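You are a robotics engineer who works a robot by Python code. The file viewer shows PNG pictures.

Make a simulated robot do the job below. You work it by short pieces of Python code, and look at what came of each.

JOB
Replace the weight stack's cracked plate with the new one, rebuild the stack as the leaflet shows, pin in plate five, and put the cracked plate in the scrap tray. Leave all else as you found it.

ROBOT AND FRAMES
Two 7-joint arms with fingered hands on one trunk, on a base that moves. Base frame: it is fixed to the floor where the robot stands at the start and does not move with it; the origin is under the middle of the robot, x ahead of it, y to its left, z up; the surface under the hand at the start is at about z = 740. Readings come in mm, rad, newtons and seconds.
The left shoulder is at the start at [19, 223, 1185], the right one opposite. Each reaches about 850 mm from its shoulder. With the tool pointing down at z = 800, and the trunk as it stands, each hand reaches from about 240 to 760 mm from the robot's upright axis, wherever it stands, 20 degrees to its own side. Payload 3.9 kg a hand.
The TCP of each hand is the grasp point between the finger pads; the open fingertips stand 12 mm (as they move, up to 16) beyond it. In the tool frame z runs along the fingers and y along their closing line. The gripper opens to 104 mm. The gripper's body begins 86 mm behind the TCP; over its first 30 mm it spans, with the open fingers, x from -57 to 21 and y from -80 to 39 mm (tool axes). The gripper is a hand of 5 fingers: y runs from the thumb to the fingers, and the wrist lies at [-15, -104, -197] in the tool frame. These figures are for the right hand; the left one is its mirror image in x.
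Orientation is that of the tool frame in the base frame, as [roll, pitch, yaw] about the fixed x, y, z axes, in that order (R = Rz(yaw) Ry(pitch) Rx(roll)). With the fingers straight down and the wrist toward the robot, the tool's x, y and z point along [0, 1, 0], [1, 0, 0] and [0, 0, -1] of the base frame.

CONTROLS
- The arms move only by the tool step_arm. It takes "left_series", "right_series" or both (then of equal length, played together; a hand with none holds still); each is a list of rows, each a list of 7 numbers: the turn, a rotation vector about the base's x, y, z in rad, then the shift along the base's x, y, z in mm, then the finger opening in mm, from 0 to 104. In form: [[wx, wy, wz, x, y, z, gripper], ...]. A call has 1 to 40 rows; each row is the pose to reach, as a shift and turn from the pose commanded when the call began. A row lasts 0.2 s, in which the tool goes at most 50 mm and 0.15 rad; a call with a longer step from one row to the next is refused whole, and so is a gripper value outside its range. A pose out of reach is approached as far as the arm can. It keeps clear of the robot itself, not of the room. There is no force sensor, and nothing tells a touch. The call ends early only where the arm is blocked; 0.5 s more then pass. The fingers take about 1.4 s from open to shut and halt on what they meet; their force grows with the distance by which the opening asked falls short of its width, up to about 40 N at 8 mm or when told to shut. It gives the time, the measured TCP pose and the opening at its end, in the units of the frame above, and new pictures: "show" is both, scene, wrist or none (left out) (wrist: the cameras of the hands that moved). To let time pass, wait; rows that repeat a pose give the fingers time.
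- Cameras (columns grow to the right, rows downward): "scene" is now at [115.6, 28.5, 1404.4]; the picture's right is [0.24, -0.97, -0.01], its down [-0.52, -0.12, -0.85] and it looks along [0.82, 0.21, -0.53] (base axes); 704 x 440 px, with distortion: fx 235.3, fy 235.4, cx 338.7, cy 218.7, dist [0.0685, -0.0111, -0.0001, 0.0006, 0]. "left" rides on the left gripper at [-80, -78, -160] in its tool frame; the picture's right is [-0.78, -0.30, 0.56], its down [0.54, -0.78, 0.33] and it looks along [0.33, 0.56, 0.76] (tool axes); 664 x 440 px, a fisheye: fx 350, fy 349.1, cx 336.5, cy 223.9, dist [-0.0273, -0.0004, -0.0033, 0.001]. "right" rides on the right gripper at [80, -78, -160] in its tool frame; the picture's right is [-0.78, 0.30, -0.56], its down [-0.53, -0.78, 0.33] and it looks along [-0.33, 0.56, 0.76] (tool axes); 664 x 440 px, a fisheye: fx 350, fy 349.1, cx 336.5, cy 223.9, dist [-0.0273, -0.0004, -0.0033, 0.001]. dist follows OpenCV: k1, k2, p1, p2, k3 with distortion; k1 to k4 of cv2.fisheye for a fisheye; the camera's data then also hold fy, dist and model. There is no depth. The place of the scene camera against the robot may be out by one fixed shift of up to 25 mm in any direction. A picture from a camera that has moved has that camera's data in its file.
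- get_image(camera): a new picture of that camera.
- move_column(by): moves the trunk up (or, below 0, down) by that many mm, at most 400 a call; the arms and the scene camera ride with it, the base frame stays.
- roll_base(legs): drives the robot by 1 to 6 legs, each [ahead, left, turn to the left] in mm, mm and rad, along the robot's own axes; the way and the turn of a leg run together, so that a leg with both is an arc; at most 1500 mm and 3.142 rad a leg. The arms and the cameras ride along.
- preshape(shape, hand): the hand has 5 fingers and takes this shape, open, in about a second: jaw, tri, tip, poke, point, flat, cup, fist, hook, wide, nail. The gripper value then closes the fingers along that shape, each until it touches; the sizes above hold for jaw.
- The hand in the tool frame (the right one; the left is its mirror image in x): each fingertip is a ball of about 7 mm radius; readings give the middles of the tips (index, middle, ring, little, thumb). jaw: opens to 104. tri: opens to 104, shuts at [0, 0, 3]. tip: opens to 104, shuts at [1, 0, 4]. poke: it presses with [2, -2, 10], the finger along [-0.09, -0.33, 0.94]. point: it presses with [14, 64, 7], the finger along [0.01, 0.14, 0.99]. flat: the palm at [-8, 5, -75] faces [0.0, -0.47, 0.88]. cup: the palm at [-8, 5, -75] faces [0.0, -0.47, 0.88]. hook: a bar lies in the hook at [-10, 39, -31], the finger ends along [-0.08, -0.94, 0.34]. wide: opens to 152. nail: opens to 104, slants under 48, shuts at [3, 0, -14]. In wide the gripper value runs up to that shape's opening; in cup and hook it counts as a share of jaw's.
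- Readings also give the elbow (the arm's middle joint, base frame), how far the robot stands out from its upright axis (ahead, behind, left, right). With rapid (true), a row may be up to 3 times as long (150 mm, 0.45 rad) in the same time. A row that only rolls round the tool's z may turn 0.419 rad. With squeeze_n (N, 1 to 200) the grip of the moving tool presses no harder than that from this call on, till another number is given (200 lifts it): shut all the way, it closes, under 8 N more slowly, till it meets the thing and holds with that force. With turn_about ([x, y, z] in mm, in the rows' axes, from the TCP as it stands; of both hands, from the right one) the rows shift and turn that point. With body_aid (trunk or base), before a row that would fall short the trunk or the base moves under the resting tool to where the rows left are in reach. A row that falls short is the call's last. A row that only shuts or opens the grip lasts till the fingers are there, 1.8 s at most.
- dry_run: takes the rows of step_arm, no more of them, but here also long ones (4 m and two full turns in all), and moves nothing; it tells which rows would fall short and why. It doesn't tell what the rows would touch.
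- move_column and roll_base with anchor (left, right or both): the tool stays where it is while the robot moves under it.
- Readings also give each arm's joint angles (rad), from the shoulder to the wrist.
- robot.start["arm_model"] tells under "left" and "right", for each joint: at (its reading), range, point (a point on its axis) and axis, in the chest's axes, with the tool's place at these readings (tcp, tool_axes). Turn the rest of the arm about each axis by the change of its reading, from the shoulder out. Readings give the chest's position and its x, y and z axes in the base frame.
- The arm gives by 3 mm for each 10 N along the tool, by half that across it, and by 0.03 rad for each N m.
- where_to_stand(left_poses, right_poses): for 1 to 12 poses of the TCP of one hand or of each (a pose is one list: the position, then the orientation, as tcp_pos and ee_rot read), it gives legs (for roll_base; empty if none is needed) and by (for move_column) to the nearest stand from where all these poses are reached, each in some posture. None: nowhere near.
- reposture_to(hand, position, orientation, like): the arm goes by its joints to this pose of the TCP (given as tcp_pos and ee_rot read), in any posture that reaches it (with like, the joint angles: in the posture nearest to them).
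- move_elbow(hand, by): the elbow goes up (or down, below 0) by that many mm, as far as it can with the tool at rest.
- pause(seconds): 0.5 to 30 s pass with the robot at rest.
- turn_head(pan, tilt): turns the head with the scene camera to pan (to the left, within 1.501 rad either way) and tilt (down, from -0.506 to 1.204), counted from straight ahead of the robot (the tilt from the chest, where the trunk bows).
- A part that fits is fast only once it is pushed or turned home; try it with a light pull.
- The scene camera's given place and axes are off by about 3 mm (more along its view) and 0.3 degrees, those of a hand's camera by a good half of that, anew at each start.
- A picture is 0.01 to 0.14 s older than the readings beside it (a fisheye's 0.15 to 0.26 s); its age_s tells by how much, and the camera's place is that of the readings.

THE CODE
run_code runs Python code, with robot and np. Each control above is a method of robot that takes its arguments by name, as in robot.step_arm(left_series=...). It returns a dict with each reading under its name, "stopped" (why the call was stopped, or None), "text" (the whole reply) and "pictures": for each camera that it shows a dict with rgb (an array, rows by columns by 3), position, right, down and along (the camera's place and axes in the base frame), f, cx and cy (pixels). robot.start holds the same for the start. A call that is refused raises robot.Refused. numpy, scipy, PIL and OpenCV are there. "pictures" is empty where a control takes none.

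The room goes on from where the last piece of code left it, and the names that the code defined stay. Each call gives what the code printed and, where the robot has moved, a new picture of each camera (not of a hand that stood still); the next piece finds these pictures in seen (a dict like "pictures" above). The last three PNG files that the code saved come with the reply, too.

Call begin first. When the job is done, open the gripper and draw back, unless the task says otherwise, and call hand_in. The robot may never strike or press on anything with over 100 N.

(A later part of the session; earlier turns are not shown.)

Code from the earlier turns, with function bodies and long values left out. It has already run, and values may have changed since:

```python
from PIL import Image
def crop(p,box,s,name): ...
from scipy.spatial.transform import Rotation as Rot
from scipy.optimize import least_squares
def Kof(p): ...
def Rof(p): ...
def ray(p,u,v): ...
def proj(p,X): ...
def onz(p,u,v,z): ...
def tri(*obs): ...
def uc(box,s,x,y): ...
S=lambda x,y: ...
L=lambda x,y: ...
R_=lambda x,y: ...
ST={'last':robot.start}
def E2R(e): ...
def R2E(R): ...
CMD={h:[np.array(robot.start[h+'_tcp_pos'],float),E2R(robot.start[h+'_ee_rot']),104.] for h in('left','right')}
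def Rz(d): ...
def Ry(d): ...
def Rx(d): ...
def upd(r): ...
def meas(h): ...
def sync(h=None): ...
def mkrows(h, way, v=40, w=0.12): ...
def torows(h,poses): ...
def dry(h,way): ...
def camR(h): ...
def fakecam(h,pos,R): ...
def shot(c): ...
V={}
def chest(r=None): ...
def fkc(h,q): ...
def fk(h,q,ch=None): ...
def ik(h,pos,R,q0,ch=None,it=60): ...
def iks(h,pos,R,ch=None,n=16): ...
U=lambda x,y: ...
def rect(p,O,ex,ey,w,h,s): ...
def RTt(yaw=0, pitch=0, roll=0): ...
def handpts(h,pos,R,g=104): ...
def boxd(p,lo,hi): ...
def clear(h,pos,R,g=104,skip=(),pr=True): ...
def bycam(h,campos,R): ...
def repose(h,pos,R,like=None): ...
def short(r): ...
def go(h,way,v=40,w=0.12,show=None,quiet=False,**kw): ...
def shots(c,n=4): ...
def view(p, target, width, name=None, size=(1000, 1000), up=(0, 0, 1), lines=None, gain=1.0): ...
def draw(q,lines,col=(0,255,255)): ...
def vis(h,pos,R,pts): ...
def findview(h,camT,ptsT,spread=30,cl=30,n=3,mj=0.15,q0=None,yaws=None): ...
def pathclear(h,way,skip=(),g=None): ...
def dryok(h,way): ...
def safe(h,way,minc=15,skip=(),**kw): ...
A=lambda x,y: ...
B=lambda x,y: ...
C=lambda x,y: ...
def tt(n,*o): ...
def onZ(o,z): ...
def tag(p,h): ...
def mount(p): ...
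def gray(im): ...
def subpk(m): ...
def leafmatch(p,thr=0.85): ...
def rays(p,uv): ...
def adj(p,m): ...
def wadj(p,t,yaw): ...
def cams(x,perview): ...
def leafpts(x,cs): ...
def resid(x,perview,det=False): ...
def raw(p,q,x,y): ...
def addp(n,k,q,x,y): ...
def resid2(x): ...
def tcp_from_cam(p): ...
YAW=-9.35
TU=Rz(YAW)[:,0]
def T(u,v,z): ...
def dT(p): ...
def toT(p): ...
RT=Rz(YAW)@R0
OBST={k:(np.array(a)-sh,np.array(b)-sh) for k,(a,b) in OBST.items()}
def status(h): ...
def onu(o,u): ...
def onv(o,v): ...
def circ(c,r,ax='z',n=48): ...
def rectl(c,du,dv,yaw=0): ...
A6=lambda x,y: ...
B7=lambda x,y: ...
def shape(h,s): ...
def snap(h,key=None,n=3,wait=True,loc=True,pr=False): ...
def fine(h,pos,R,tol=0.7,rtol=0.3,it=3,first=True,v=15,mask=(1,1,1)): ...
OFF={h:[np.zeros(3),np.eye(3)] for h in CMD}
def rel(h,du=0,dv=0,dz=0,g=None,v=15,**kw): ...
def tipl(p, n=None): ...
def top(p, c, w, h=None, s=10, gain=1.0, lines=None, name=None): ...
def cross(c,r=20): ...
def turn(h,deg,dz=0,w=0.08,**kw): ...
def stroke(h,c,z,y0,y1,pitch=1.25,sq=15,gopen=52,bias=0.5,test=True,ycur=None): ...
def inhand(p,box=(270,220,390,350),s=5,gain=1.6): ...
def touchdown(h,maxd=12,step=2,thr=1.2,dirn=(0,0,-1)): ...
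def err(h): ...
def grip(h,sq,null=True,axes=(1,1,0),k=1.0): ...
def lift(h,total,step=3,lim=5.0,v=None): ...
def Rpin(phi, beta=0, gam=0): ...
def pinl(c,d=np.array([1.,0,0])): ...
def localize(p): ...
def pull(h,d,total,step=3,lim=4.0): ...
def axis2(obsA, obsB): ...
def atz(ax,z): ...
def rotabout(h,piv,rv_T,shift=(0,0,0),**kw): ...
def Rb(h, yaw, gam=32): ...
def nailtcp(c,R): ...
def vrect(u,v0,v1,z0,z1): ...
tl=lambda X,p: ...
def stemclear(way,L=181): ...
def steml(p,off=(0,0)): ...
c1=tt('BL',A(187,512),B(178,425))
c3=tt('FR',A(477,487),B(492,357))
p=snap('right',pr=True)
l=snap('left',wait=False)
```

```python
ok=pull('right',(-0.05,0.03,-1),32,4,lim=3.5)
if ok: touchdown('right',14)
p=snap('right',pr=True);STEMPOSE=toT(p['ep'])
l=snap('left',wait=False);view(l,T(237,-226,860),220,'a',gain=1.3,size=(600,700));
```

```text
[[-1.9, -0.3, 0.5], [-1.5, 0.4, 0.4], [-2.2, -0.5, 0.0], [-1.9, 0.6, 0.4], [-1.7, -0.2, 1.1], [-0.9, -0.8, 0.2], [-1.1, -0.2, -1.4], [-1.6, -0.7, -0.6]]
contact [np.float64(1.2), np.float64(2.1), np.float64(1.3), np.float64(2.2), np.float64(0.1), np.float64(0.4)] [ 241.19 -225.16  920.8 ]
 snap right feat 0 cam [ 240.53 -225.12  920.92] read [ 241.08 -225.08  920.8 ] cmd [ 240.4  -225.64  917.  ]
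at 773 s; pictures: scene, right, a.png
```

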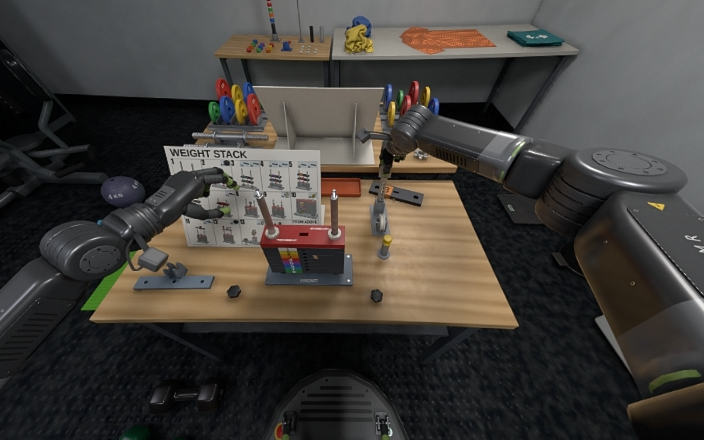

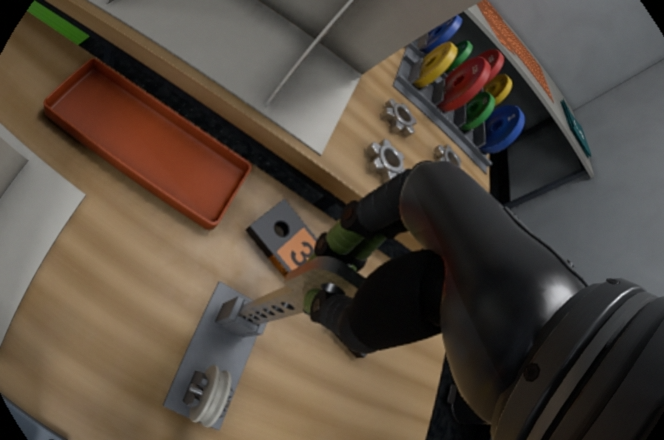

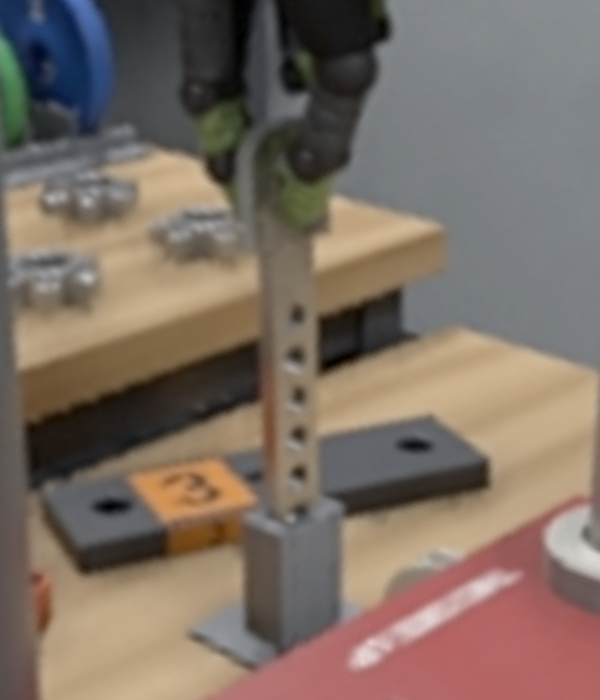

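```python
rel('right',dz=3.5,quiet=True);go('right',[(None,None,45)],quiet=True);rel('right',dz=65,v=12,quiet=True)
p=snap('right','stem_parked');view(p,T(240,-225,900),150,'a',gain=1.3,size=(600,600))
OBST['stem']=(np.array([230,-245,740]),np.array([250,-205,952]))
safe('right',[(T(200,-260,1060),RT),(T(50,-180,1120),RT)],v=30)
shape('right','jaw');go('right',[(None,None,80)],quiet=True)
way=[(T(0,10,1115),RT),(T(0,10,960),RT)]
pathclear('right',way+[(T(0,10,915),RT)],skip=('plates',));pathclear('right',[(T(0,10,1115),RT),(T(0,8,866),RT)],skip=('plates',))
dryok('right',way+[(T(0,8,866),RT)])
```

```text
min clear 34 at [ 234.63 -230.55  996.14]
clear {'stem': (34, 1)}
every row is in reach
right t 780.3 T [  50.68 -179.71 1118.8 ] err [ 0.68  0.29 -1.2 ] rot [-0.06  0.03 -0.03] g 45.8 q [ 1.84  0.64 -1.49  1.93  1.21 -1.54  1.29]
min clear 24 at [  0.  10. 960.]
clear {'rodL': (33, 11), 'rodR': (24, 11)}
min clear 22 at [ -0.     8.59 939.24]
clear {'rodL': (35, 11), 'rodR': (22, 11)}
every row is in reach
at 782 s; pictures: scene, right, a.png
```

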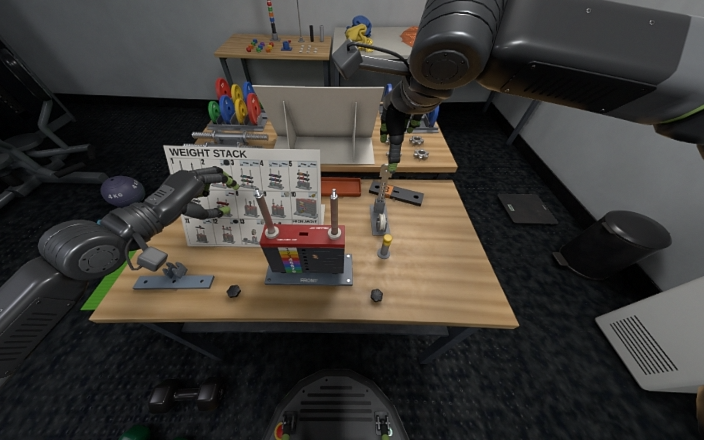

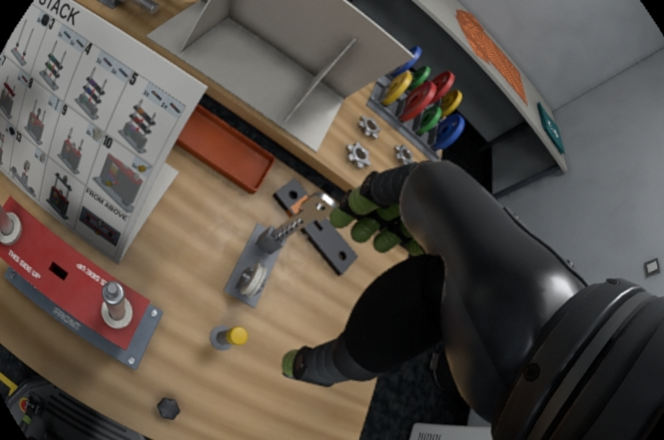

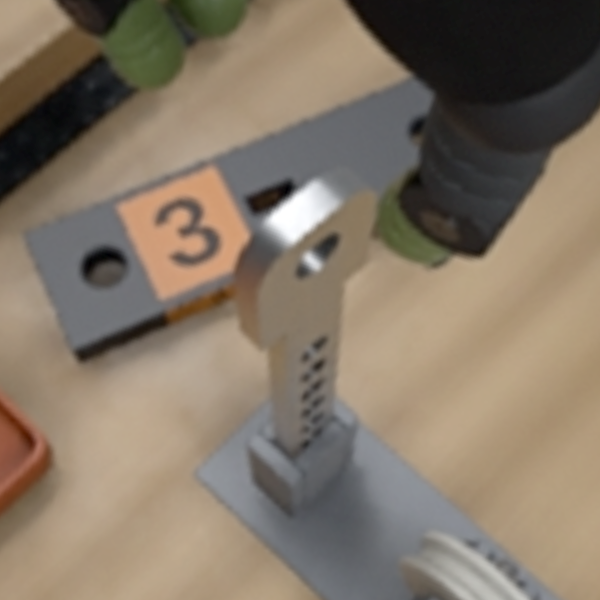

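```python
go('right',[(T(0,4,1115),RT),(T(0,4,950),RT)],v=25)
OFF['right']=[np.zeros(3),np.eye(3)]
fine('right',T(0.2,3,915.5),RT,v=10,it=2)
grip('right',40)
p=snap('right','head_grip',pr=True)
def platel(z,du=0,dv=0,yaw=0,th=16): return [rectl((du,dv,z),56,200,yaw),rectl((du,dv,z-th),56,200,yaw)[:2]]
ims=[]
for i in range(2):
    ok=lift('right',6,3)
    p=snap('right',n=1);l=snap('left',wait=False);z=p['ep'][2]-V['head_grip']['ep'][2]
    ims.append(view(l,T(-5,10,920),230,gain=1.3,size=(900,700),lines=platel(918.2+z,th=15.2))['out'])
    if not ok: break
Image.fromarray(np.hstack(ims)).save('a.png')
```

```text
right t 785.6 T [ -0.57   5.93 950.  ] err [-0.57  1.93  0.  ] rot [-0.06  0.03 -0.03] g 78.0 q [ 1.6   0.08 -1.75  1.78  0.91 -1.51  1.79]
 fine right feat 56 err [ 1.86  1.82 -0.86] rot [-0.04  0.05 -0.04]
 fine right feat 56 err [-0.62  0.67 -0.1 ] rot [-0.06  0.1  -0.14]
grip 42.7 defl [ 1.28  0.21 -1.1 ] [0.06 0.11 0.11] [[4.6, 33.1, 3.5], [-10.6, 33.4, 4.5], [-27.2, 34.6, 0.5], [-42.9, 28.5, -12.0], [-0.4, -32.8, 3.0]]
  after null [ 0.41 -0.03 -1.1 ] [0.11 0.11 0.11]
 snap right feat 54 cam [ -0.61   4.11 915.1 ] read [  0.76   2.81 914.7 ] cmd [ -0.1    1.67 916.23]
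JAM? [[0.4, -0.3, -3.7], [-1.1, -0.5, -6.2]]
at 795 s; pictures: scene, right, a.png
```

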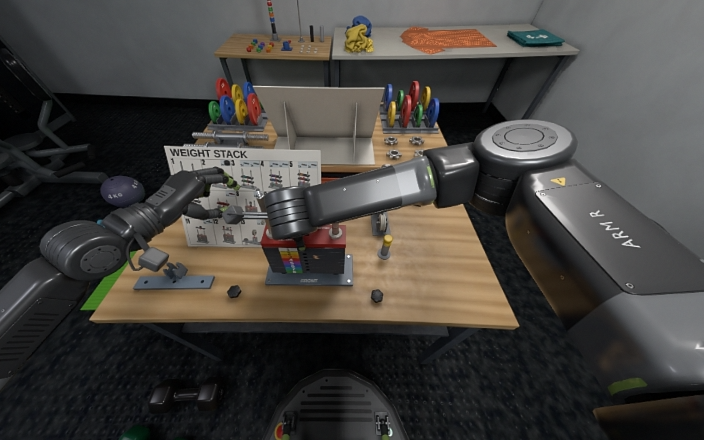

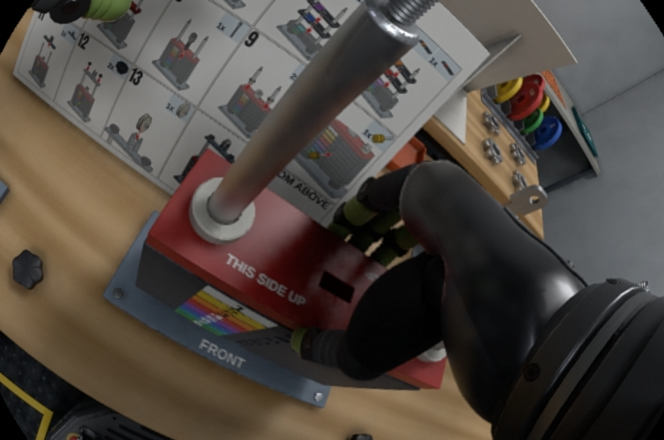

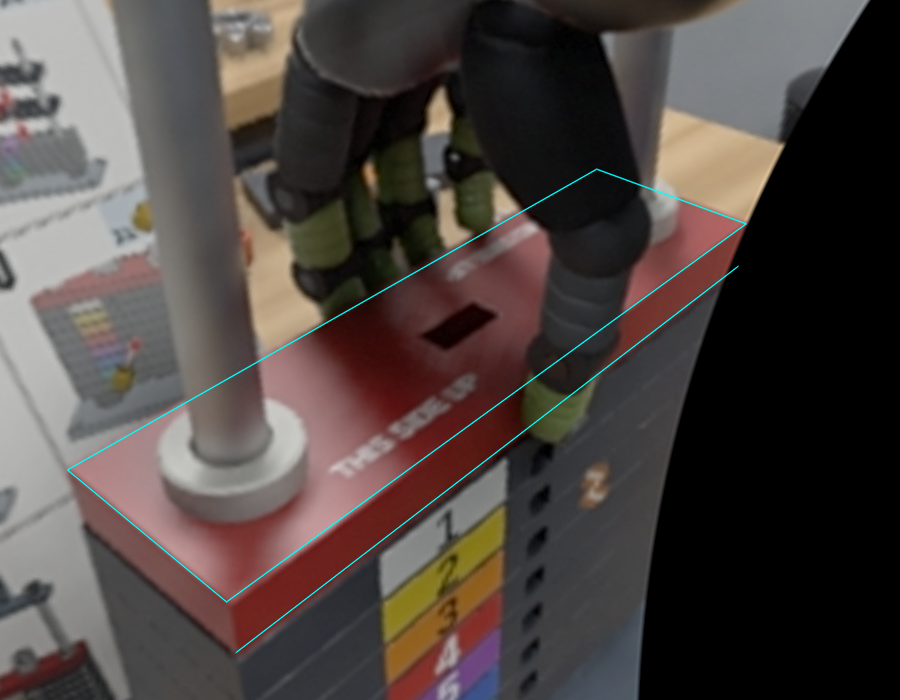

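```python
cp=ST['snapleft']['position'];Rn=Rz(-10)@CMD['left'][1];pn=bycam('left',cp,Rn);print(toT(pn));
pn=pn+Rz(YAW)@np.array([-5,25,0]);clear('left',pn,Rn,40)
go('left',[(pn,Rn)],v=15);OBL3=(pn,Rn)
ims=[]
for i in range(2):
    ok=lift('right',9,3,lim=9)
    p=snap('right',n=1);l=snap('left',wait=False);z=p['ep'][2]-V['head_grip']['ep'][2];print(z,p['tips'].tolist())
    ims.append(view(l,T(-5,10,930),230,gain=1.3,size=(900,700),lines=platel(918.2+z,th=15.2))['out'])
    if not ok: break
Image.fromarray(np.hstack(ims)).save('a.png')
```

```text
[  22.89  126.68 1008.43]
clear {'rodL': (48, 0)}
left t 796.4 T [  18.71  152.92 1007.6 ] err [ 0.82  1.24 -0.83] rot [-0.08  0.02  0.1 ] g 38.8 q [ 0.01  1.17 -0.18  2.11  1.68 -0.24 -0.46]
[[-0.3, -1.0, -4.7], [-0.5, -0.7, -0.3], [-0.0, -0.5, -0.3]]
15.877448046739346 [[6.4, 32.8, 3.9], [-10.9, 32.9, 3.7], [-27.5, 33.9, -0.1], [-42.9, 28.5, -12.0], [-0.4, -32.8, 3.0]]
[[-1.0, -0.7, -0.3], [-0.3, 0.0, -0.7], [-0.4, -1.1, -0.7]]
24.236884093535537 [[6.4, 32.8, 3.9], [-10.9, 32.9, 3.7], [-27.5, 33.9, -0.1], [-42.9, 28.5, -12.0], [-0.4, -32.8, 3.0]]
at 802 s; pictures: scene, right, left, a.png
```

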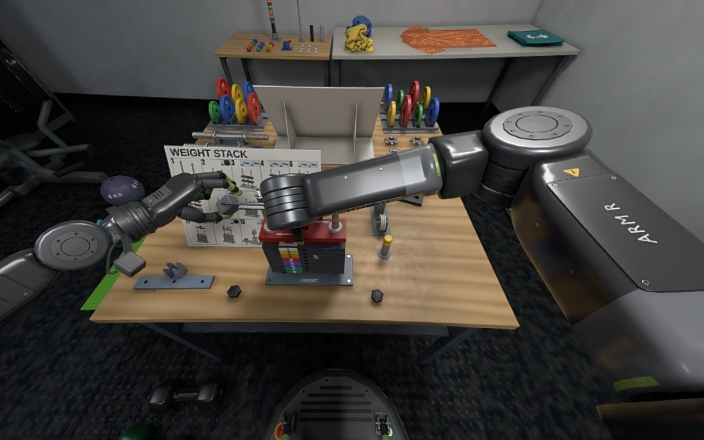

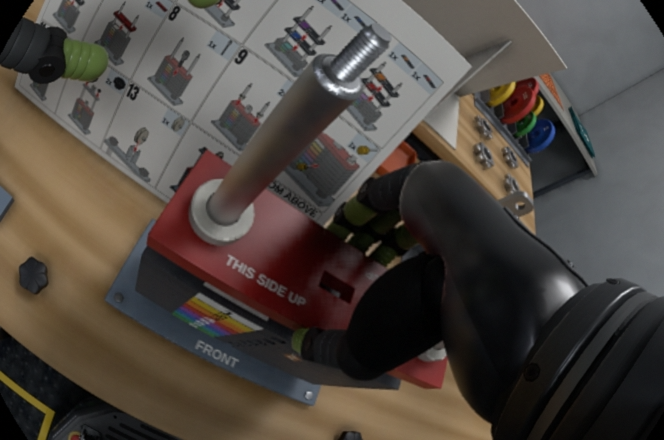

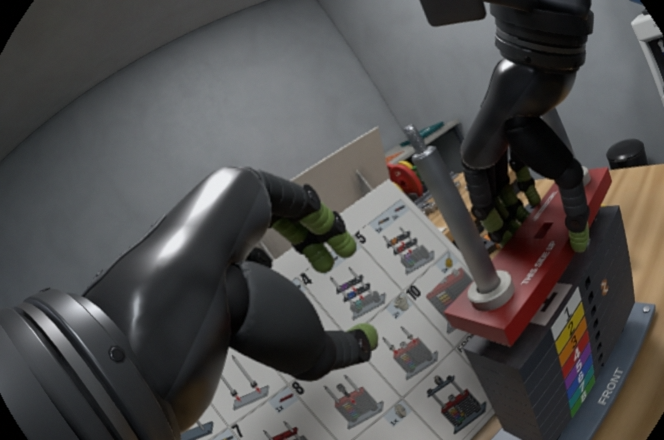

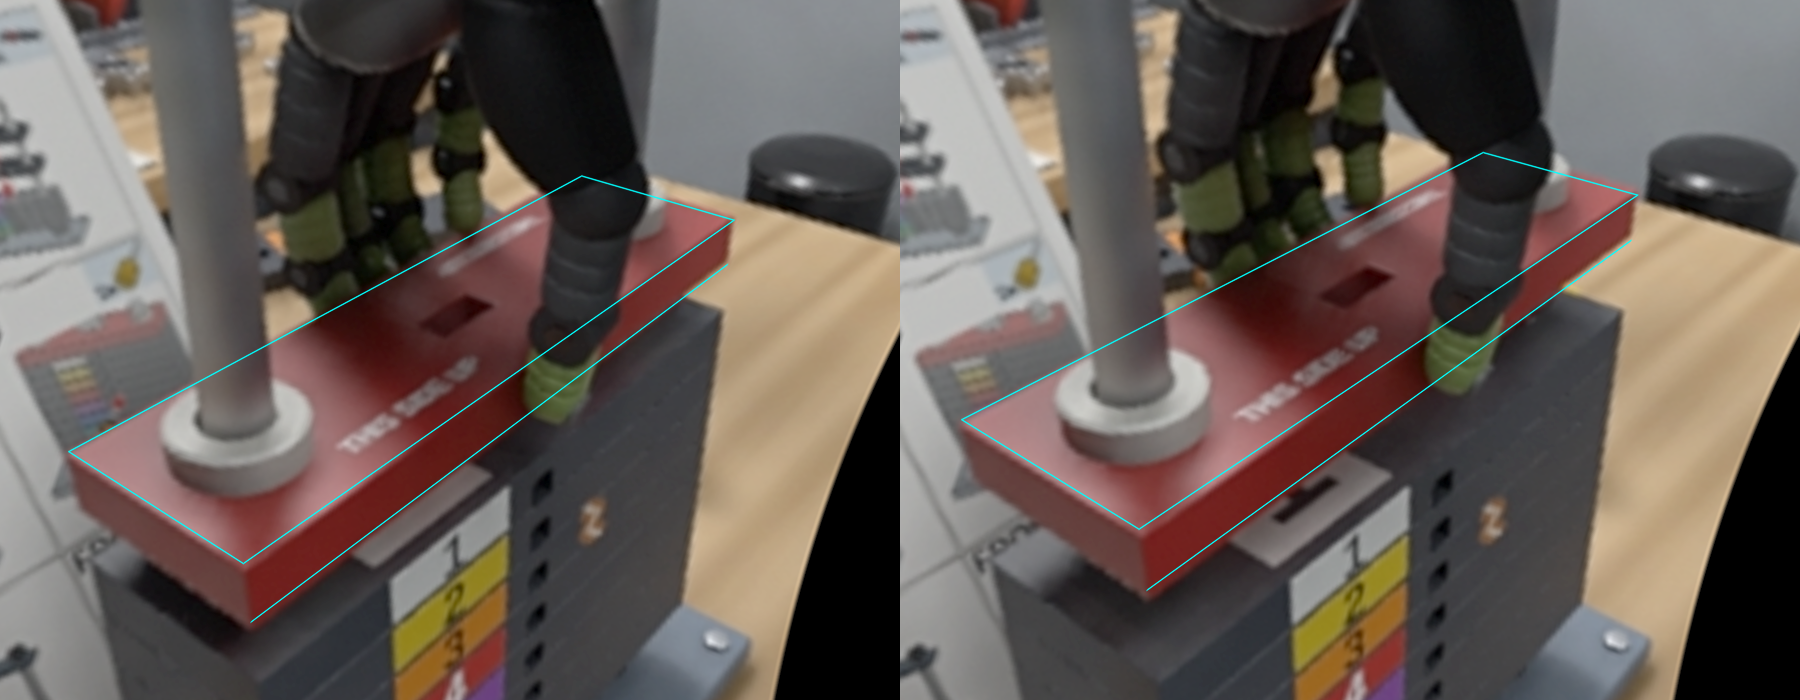

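```python
ok=lift('right',110,10,lim=7)
if ok: ok=lift('right',42,6,lim=7)
p=snap('right','head_inhand',pr=True);l=snap('left',wait=False);d=toT(p['ep'])-toT(V['head_grip']['ep']);print(d)
view(l,T(-5,10,1075),230,'a',gain=1.3,size=(1000,800),lines=platel(918.2+d[2],d[0],d[1],th=15.2));
```

```text
[[-0.4, -0.1, -0.3], [0.2, 0.3, 0.0], [-0.5, -0.1, 0.7], [-0.0, -1.0, 0.1], [-0.4, -1.2, 0.9], [0.2, -0.7, 0.4], [0.3, 0.4, -1.3], [0.8, -1.1, -0.7], [-0.1, -0.3, 0.5], [0.3, -0.9, 0.8], [-0.3, -0.7, -0.5]]
[[0.1, -1.2, -0.4], [2.8, -0.4, 1.8], [0.4, 0.7, 0.5], [0.2, -1.2, -1.1], [0.6, -1.1, -0.9], [0.4, -0.1, -0.6], [-1.3, -3.7, 0.2]]
 snap right feat 82 cam [  -0.11    2.4  1092.27] read [  -0.97    1.   1090.8 ] cmd [  -0.1     1.67 1092.23]
[ -0.06  -1.74 176.9 ]
at 822 s; pictures: scene, right, a.png
```

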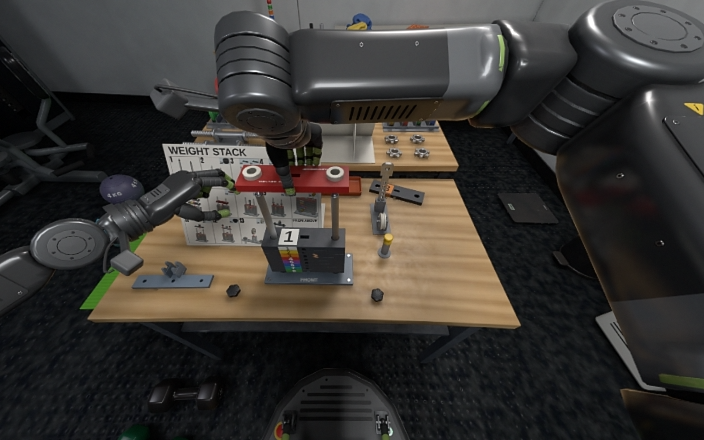

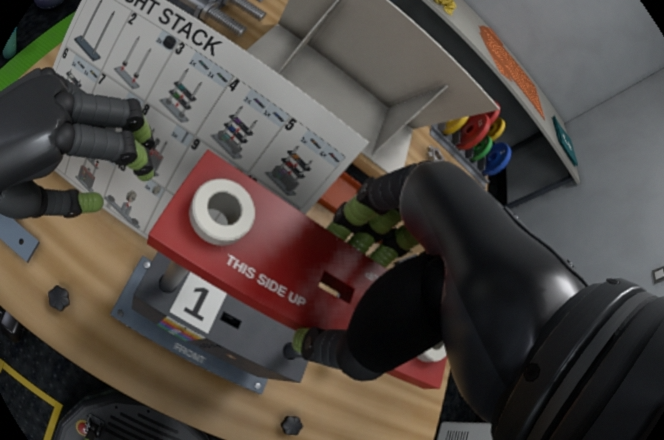

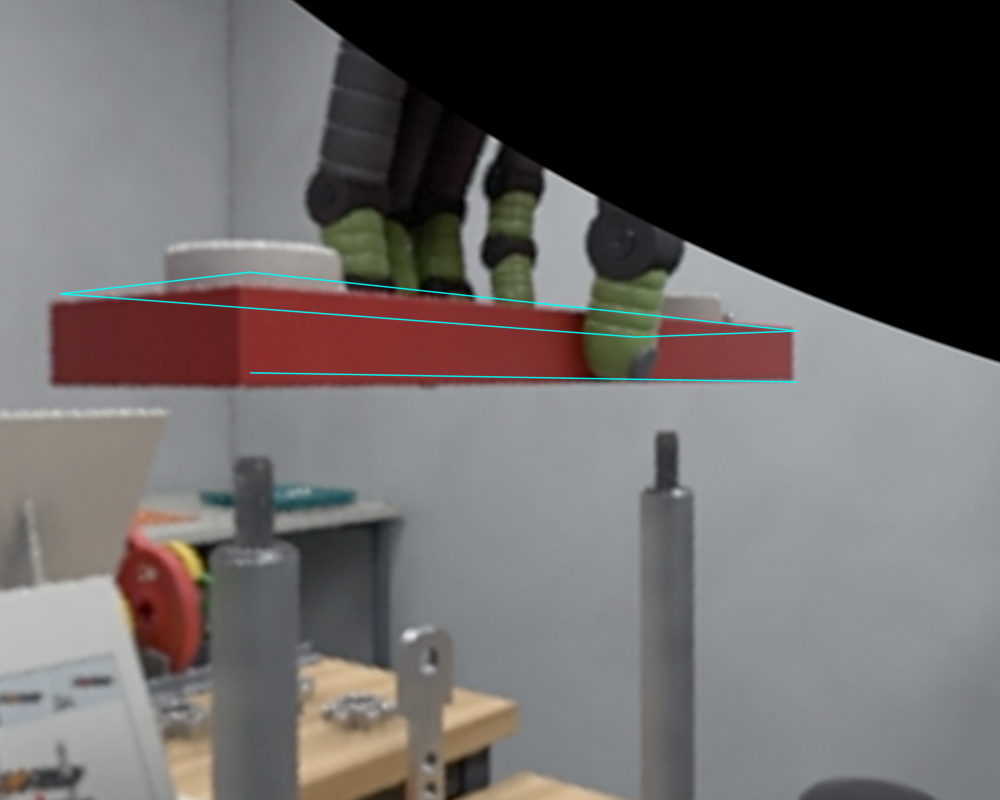

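```python
def setplate(u,v,yaw=0,zt=751.5):
    R=RTt(yaw)
    OFF['right']=[np.zeros(3),np.eye(3)]
    fine('right',T(u,v,zt+9),R,it=1,v=8,tol=1.5,rtol=0.6)
    c=touchdown('right',20,thr=1.6)
    return snap('right',pr=True)
OBST['plates']=(np.array([-28,-100,750]),np.array([28,100,903]))
safe('right',[(T(0,2,1108),RT),(T(-20,-260,1105),RT),(T(-70,-400,1000),RT),(T(-97,-402,790),RT)],v=20)
p=setplate(-97,-402)
```

```text
min clear 29 at [  -4.44  -56.22 1107.33]
clear {'rodR': (29, 1)}
every row is in reach
right t 830.0 T [ -96.57 -403.2   787.7 ] err [ 0.43 -1.2  -2.3 ] rot [ 0.   -0.09  0.14] g 41.2 q [ 1.22  1.4  -2.02  2.22  0.15 -0.81  1.55]
 fine right feat 0 err [ 0.4   0.35 -0.38] rot [ 0.06 -0.02  0.17]
contact [np.float64(3.6), np.float64(0.7), np.float64(2.6), np.float64(0.8), np.float64(0.7)] [ -95.89 -401.16  751.8 ]
 snap right feat 0 cam [ -96.05 -401.08  754.14] read [ -95.89 -401.16  751.8 ] cmd [ -97.  -402.   750.5]
at 835 s; pictures: scene, right
```

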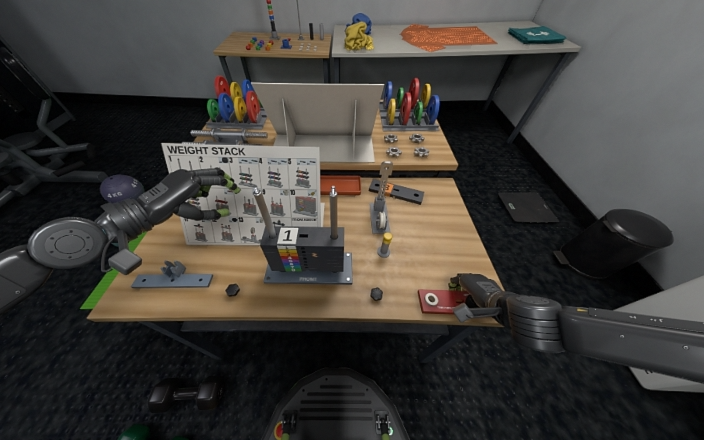

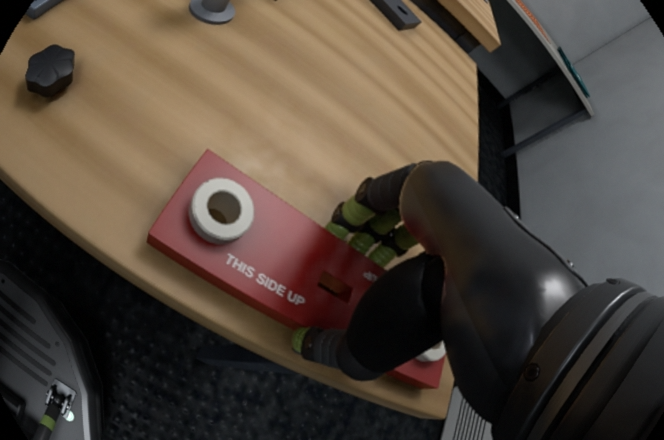

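```python
PARK={}
def release_plate(name,g=74):
    rel('right',dz=-1.5,quiet=True);p=snap('right',name+'_down',n=1);e=err('right')[0];print('err',e)
    PARK[name]=(toT(p['ep']),p['eR'])
    go('right',[(None,None,g)],quiet=True);rel('right',dz=45,v=12,quiet=True)
    return snap('right',name+'_parked')
p=release_plate('head')
top(p,(-97,-405,755),240,100,s=4,gain=1.2,name='c')
OBST['head']=(np.array([-126,-506,739]),np.array([-68,-304,764]))
def to_stack(z,v=8):
    safe('right',[(T(-40,-300,1000),RT,78),(T(-10,-170,1115),RT),(T(0,v,1115),RT),(T(0,v,z+35),RT)],v=35,minc=10)
    OFF['right']=[np.zeros(3),np.eye(3)]
    fine('right',T(0.3,v,z),RT,v=10,it=2)
def take(name,ztop,v=8):
    to_stack(ztop-3.5,v)
    grip('right',40)
    g=snap('right',name+'_grip',pr=True)
    ims=[]
    for i in range(2):
        ok=lift('right',9,3,lim=9)
        p=snap('right',n=1);l=snap('left',wait=False);z=p['ep'][2]-g['ep'][2];print(z,p['tips'].tolist())
        ims.append(view(l,T(-5,10,ztop),230,gain=1.5,size=(900,700),lines=platel(ztop+z))['out'])
        if not ok: break
    Image.fromarray(np.hstack(ims)).save('a.png')
take('p1',903)
```

```text
err [0.83 0.69 2.7 ]
min clear 22 at [ -0.     8.   962.27]
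clear {'plates': (49, 1), 'rodL': (36, 11), 'rodR': (22, 11)}
every row is in reach
right t 846.1 T [ -0.92   9.93 935.5 ] err [-0.92  1.93  1.  ] rot [-0.11 -0.15  0.02] g 78.8 q [ 1.62  0.07 -1.8   1.77  0.9  -1.48  1.82]
 fine right feat 59 err [-1.01  1.34 -0.  ] rot [-0.11 -0.05  0.16]
 fine right feat 58 err [ 0.1  -0.26  0.34] rot [-0.08 -0.09  0.17]
grip 41.6 defl [-0.18  0.48 -2.2 ] [0.17 0.12 0.52] [[4.5, 32.2, 3.9], [-11.6, 32.2, 3.6], [-28.3, 31.1, 0.5], [-42.5, 26.8, -12.3], [0.4, -34.1, 2.4]]
  after null [ 0.11 -0.08 -2.2 ] [0.17 0.12 0.4 ]
 snap right feat 57 cam [ -0.17   8.51 899.31] read [  0.54   7.23 898.1 ] cmd [  0.98   7.34 899.5 ]
[[-0.1, 0.4, -4.1], [-0.0, 0.2, -6.8], [-0.1, -0.2, -6.8]]
3.9897894643332847 [[4.5, 32.2, 3.9], [-11.6, 32.2, 3.6], [-28.3, 32.6, 0.5], [-42.5, 26.8, -12.3], [-1.0, -34.1, 2.7]]
[[-0.2, -1.5, -7.0], [0.3, -0.5, -5.0], [0.9, -0.6, -2.4]]
16.82850106440253 [[4.5, 32.2, 3.9], [-11.6, 32.2, 3.6], [-28.3, 32.6, 0.5], [-42.5, 26.8, -12.3], [-1.0, -34.1, 2.7]]
at 858 s; pictures: scene, right, c.png, a.png
```

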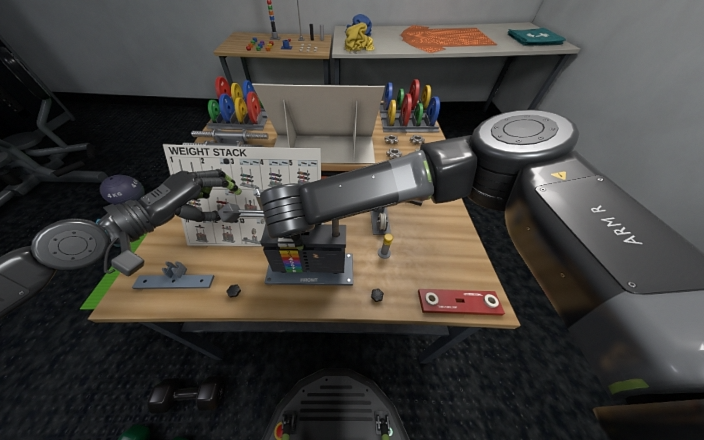

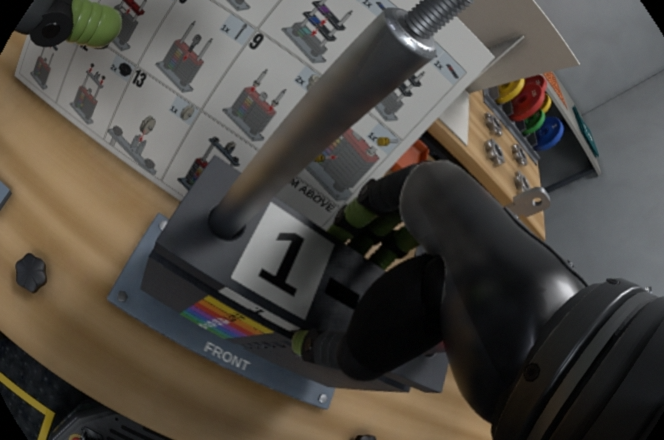

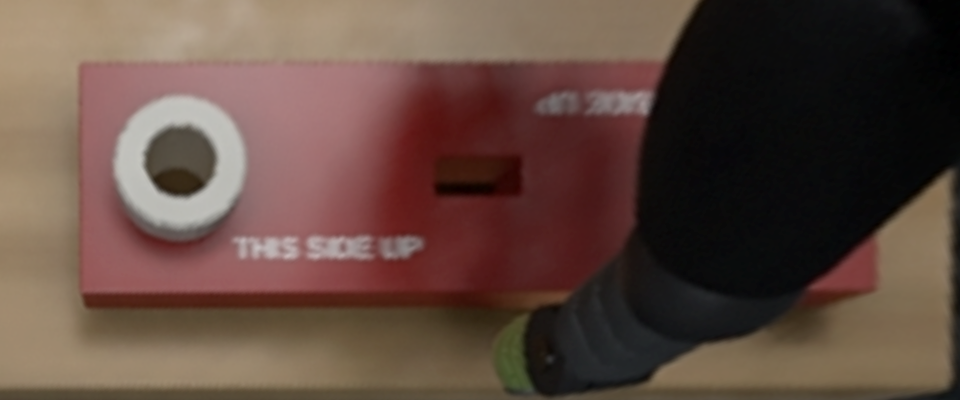

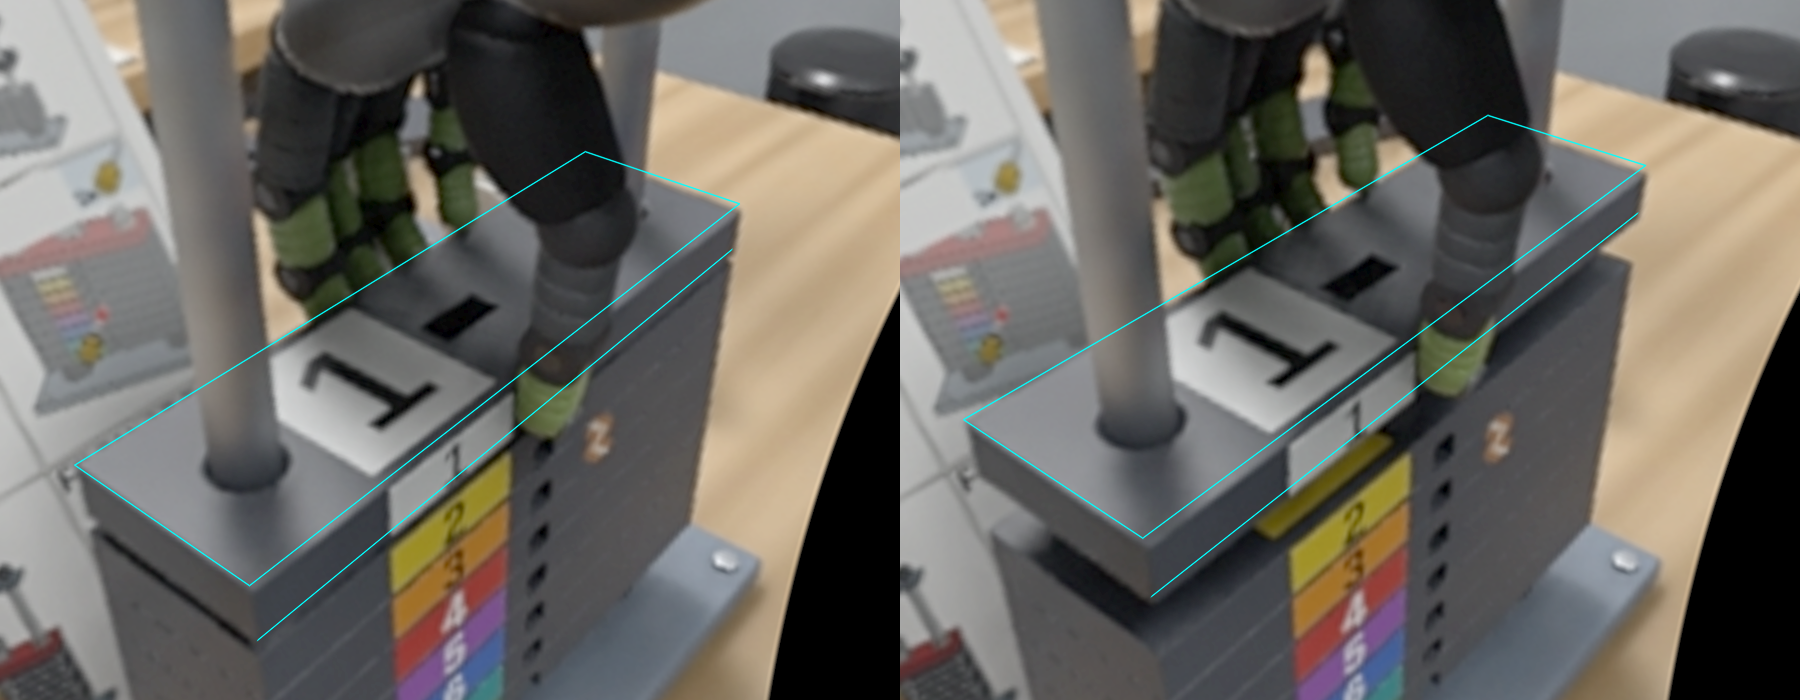

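```python
def off_and_park(name,ztop,u,v=-397):
    g=V[name+'_grip'];cur=CMD['right'][0][2]
    need=1092-cur
    ok=lift('right',need-42,10,lim=8) and lift('right',42,7,lim=8)
    if not ok: raise RuntimeError('jam')
    p=snap('right',name+'_inhand',pr=True);l=snap('left',wait=False);d=toT(p['ep'])-toT(g['ep'])
    view(l,T(-5,10,1075),230,'a',gain=1.3,size=(900,500),lines=platel(ztop+d[2],d[0],d[1]))
    OBST['plates']=(np.array([-28,-100,750]),np.array([28,100,ztop-16]))
    safe('right',[(T(0,5,1108),RT),(T(-10,-260,1105),RT),(T(u/2,v,1020),RT),(T(u,v,900),RT),(T(u,v,790),RT)],v=20,minc=8)
    return setplate(u,v)
p=off_and_park('p1',903,-5)
```

```text
[[1.0, -0.2, -1.2], [1.3, -0.1, -1.7], [-0.3, 0.5, -3.0], [0.1, 0.9, -3.1], [0.1, 1.4, -3.1], [0.9, 0.1, -1.3], [1.0, -1.6, -2.5], [1.4, -0.6, -1.0], [2.0, -2.1, -3.6], [1.2, -0.2, -1.0], [1.0, -0.1, -2.4], [1.2, -0.8, -1.4], [1.5, 0.2, -1.8], [1.0, -0.3, -2.0]]
[[1.4, -0.4, -3.2], [1.9, 0.0, -1.8], [3.1, 0.4, -1.0], [1.8, 0.5, 0.7], [2.2, 0.4, -0.9], [1.0, -0.2, -0.7]]
 snap right feat 82 cam [   1.16    8.58 1092.29] read [   1.28    7.05 1091.8 ] cmd [   0.98    7.34 1092.  ]
min clear 29 at [  -2.22  -53.89 1107.33]
clear {'rodR': (29, 1)}
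every row is in reach
right t 886.4 T [  -5.01 -399.17  791.2 ] err [-0.01 -2.17  1.2 ] rot [ 0.    0.15 -0.09] g 0.2 q [ 1.17  1.21 -1.8   1.96  0.42 -0.77  1.35]
 fine right feat 0 err [-0.21 -1.47  0.3 ] rot [-0.05  0.06 -0.07]
contact [np.float64(0.7), np.float64(3.1), np.float64(1.3), np.float64(2.4), np.float64(1.1), np.float64(0.2)] [  -4.56 -396.36  750.8 ]
 snap right feat 0 cam [  -5.37 -394.55  752.48] read [  -4.56 -396.36  750.8 ] cmd [  -5.  -397.   748.5]
at 892 s; pictures: scene, right, a.png
```

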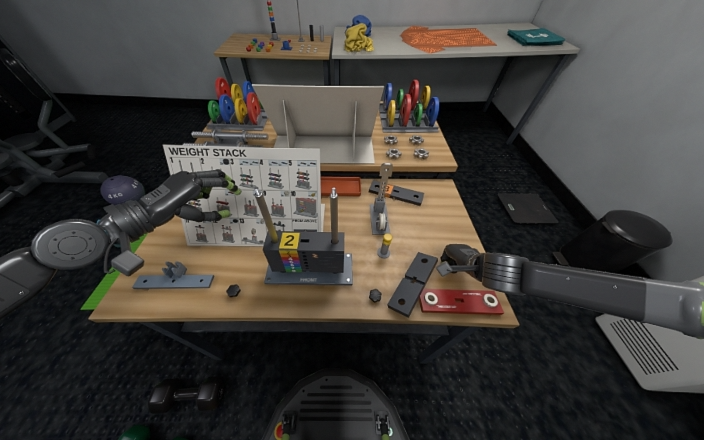

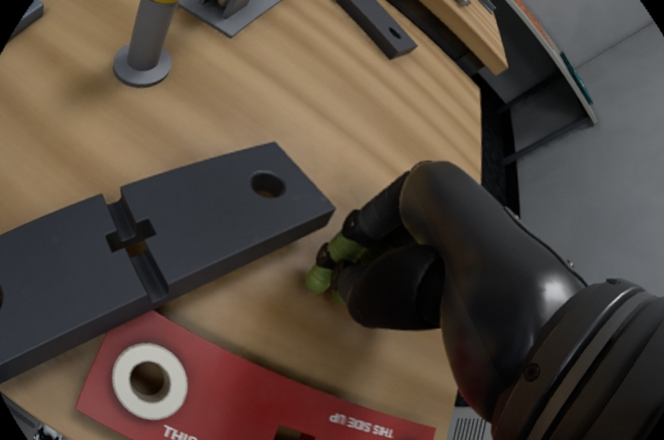

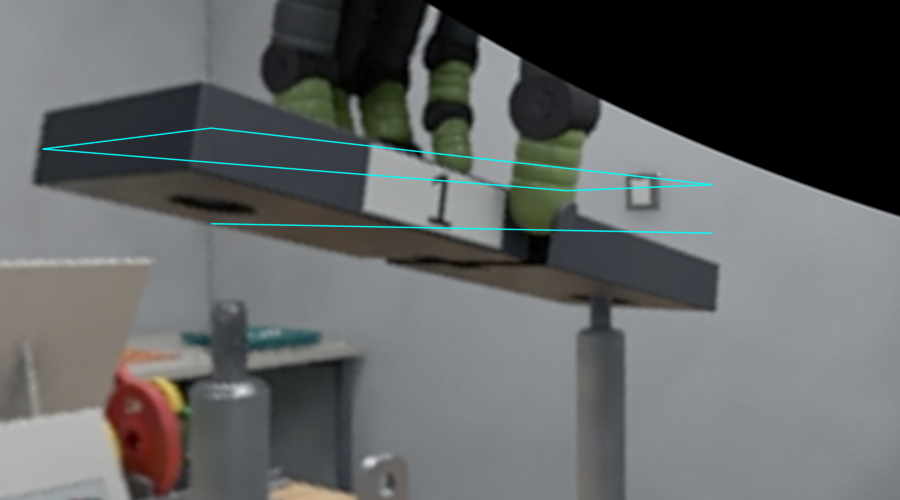

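```python
rel('right',dz=60,v=15,quiet=True);go('right',[(None,None,90)],quiet=True)
go('right',[(T(-10,-380,930),RT)],v=25)
p=snap('right','after_drop')
top(p,(-20,-290,755),360,300,s=3.5,gain=1.3,name='a')
sc=shot('scene');view(sc,T(0,-230,760),600,'b',gain=1.2,size=(1200,900));
```

```text
right t 895.5 T [ -10.7  -382.47  927.7 ] err [-0.7  -2.47 -2.3 ] rot [-0.11 -0.02 -0.09] g 90.2 q [ 1.46  1.34 -1.69  2.21  0.81 -1.03  1.11]
at 896 s; pictures: scene, right, a.png, b.png
```

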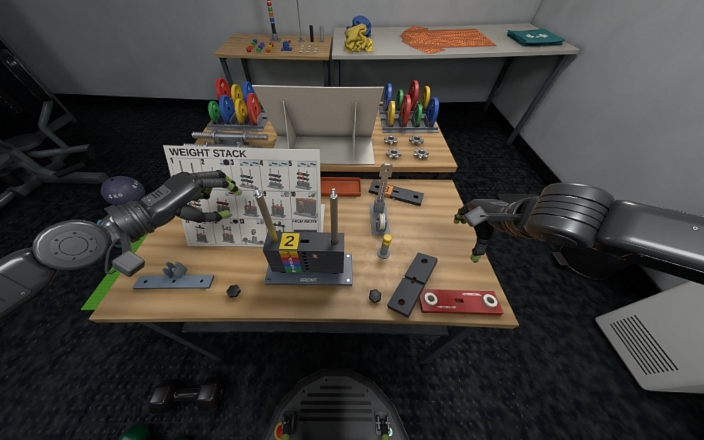

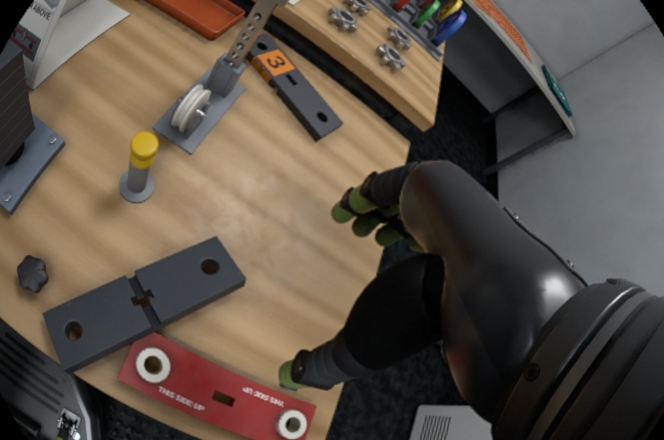

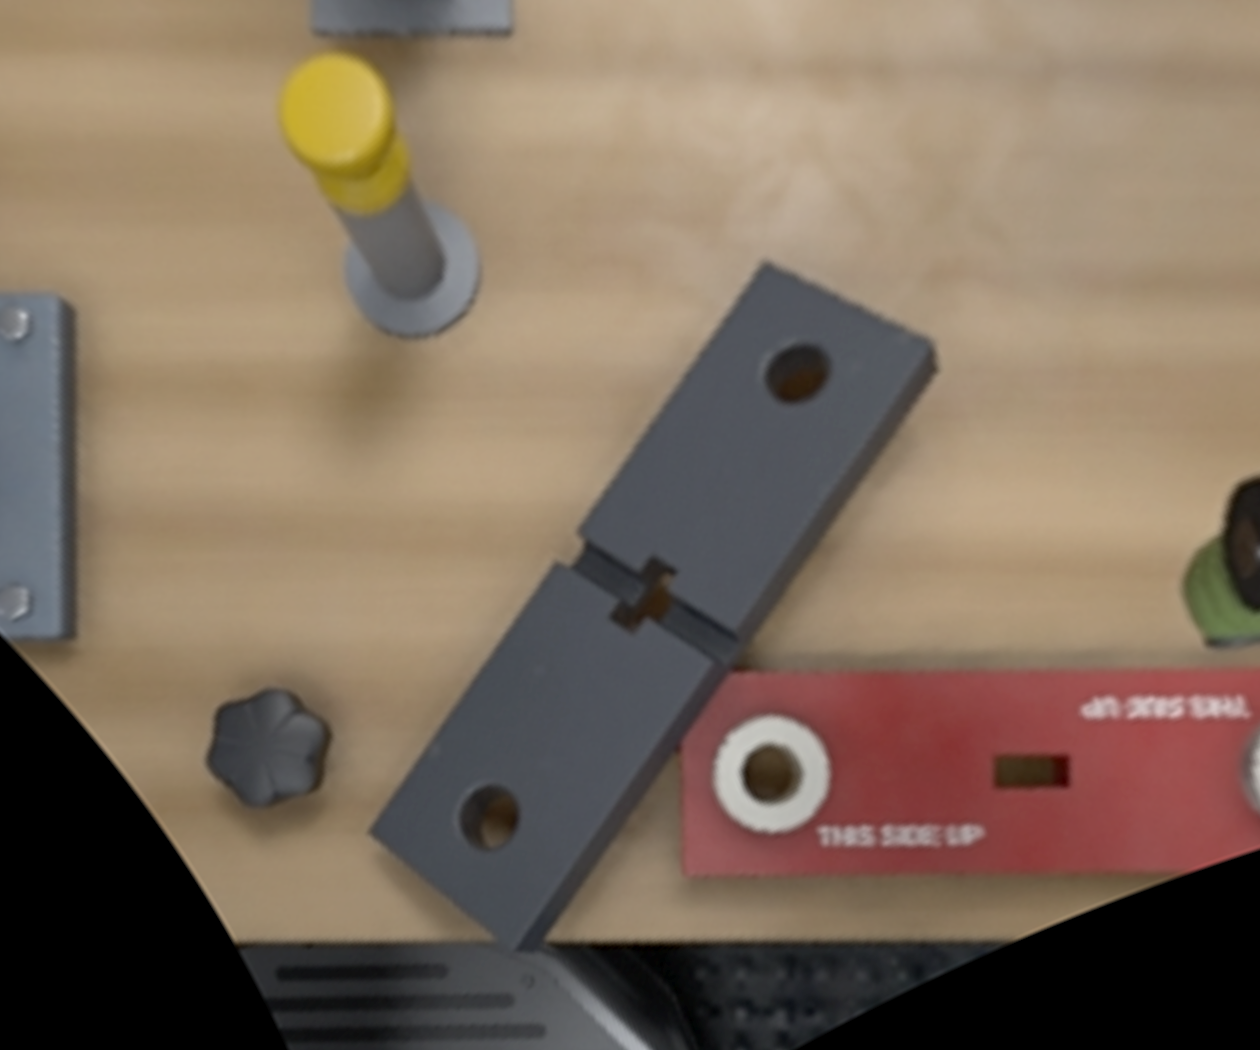

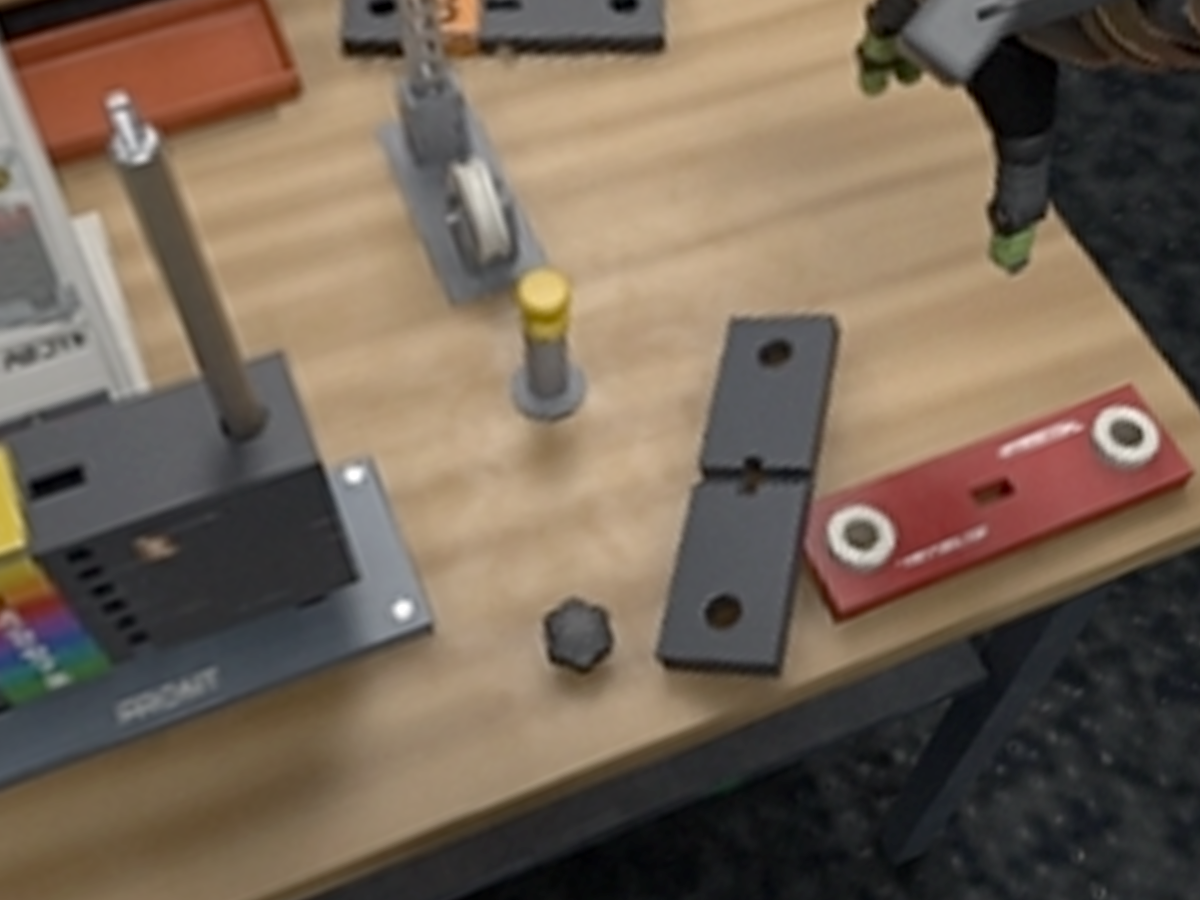

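```python
def toppx(c,w,h,s,x,y): return np.array([c[0]+h/2-(y+.5)/s,c[1]+w/2-(x+.5)/s,c[2]])
p=V['after_drop']
px=[(765,262),(931,340),(515,950),(371,832),(797,374),(489,818),(938,368)]
uv=np.array([proj(p,T(*toppx((-20,-290,755),360,300,3.5,*a))) for a in px])
Mp=np.array([(100,28,8),(100,-28,8),(-100,-28,8),(-100,28,8),(75,0,8),(-75,0,8),(100,-28,-8)],float)
def fitp(x):
    X=x[:3]+Mp@Rot.from_euler('xyz',x[3:],degrees=True).as_matrix().T
    return np.r_[(proj(p,np.array([T(*a) for a in X]))-uv).ravel()]
s=least_squares(fitp,[-40,-293,755,-15,0,-35]);print(s.x,np.abs(s.fun).max())
P1c=s.x[:3];P1R=Rot.from_euler('xyz',s.x[3:],degrees=True).as_matrix()
for a in (100,-100):
    for b in (28,-28): print(a,b,P1c+P1R@[a,b,-8])
view(p,T(*P1c),280,'a',gain=1.6,size=(1000,800),up=TU);
```

```text
[ -42.77 -296.49  755.94  -20.01    0.22  -34.5 ] 0.7453003527012925
100 28 [  52.94 -333.66  738.45]
100 -28 [  23.2  -377.07  757.61]
-100 28 [-111.89 -220.39  739.23]
-100 -28 [-141.63 -263.8   758.39]
at 896 s; pictures: a.png
```

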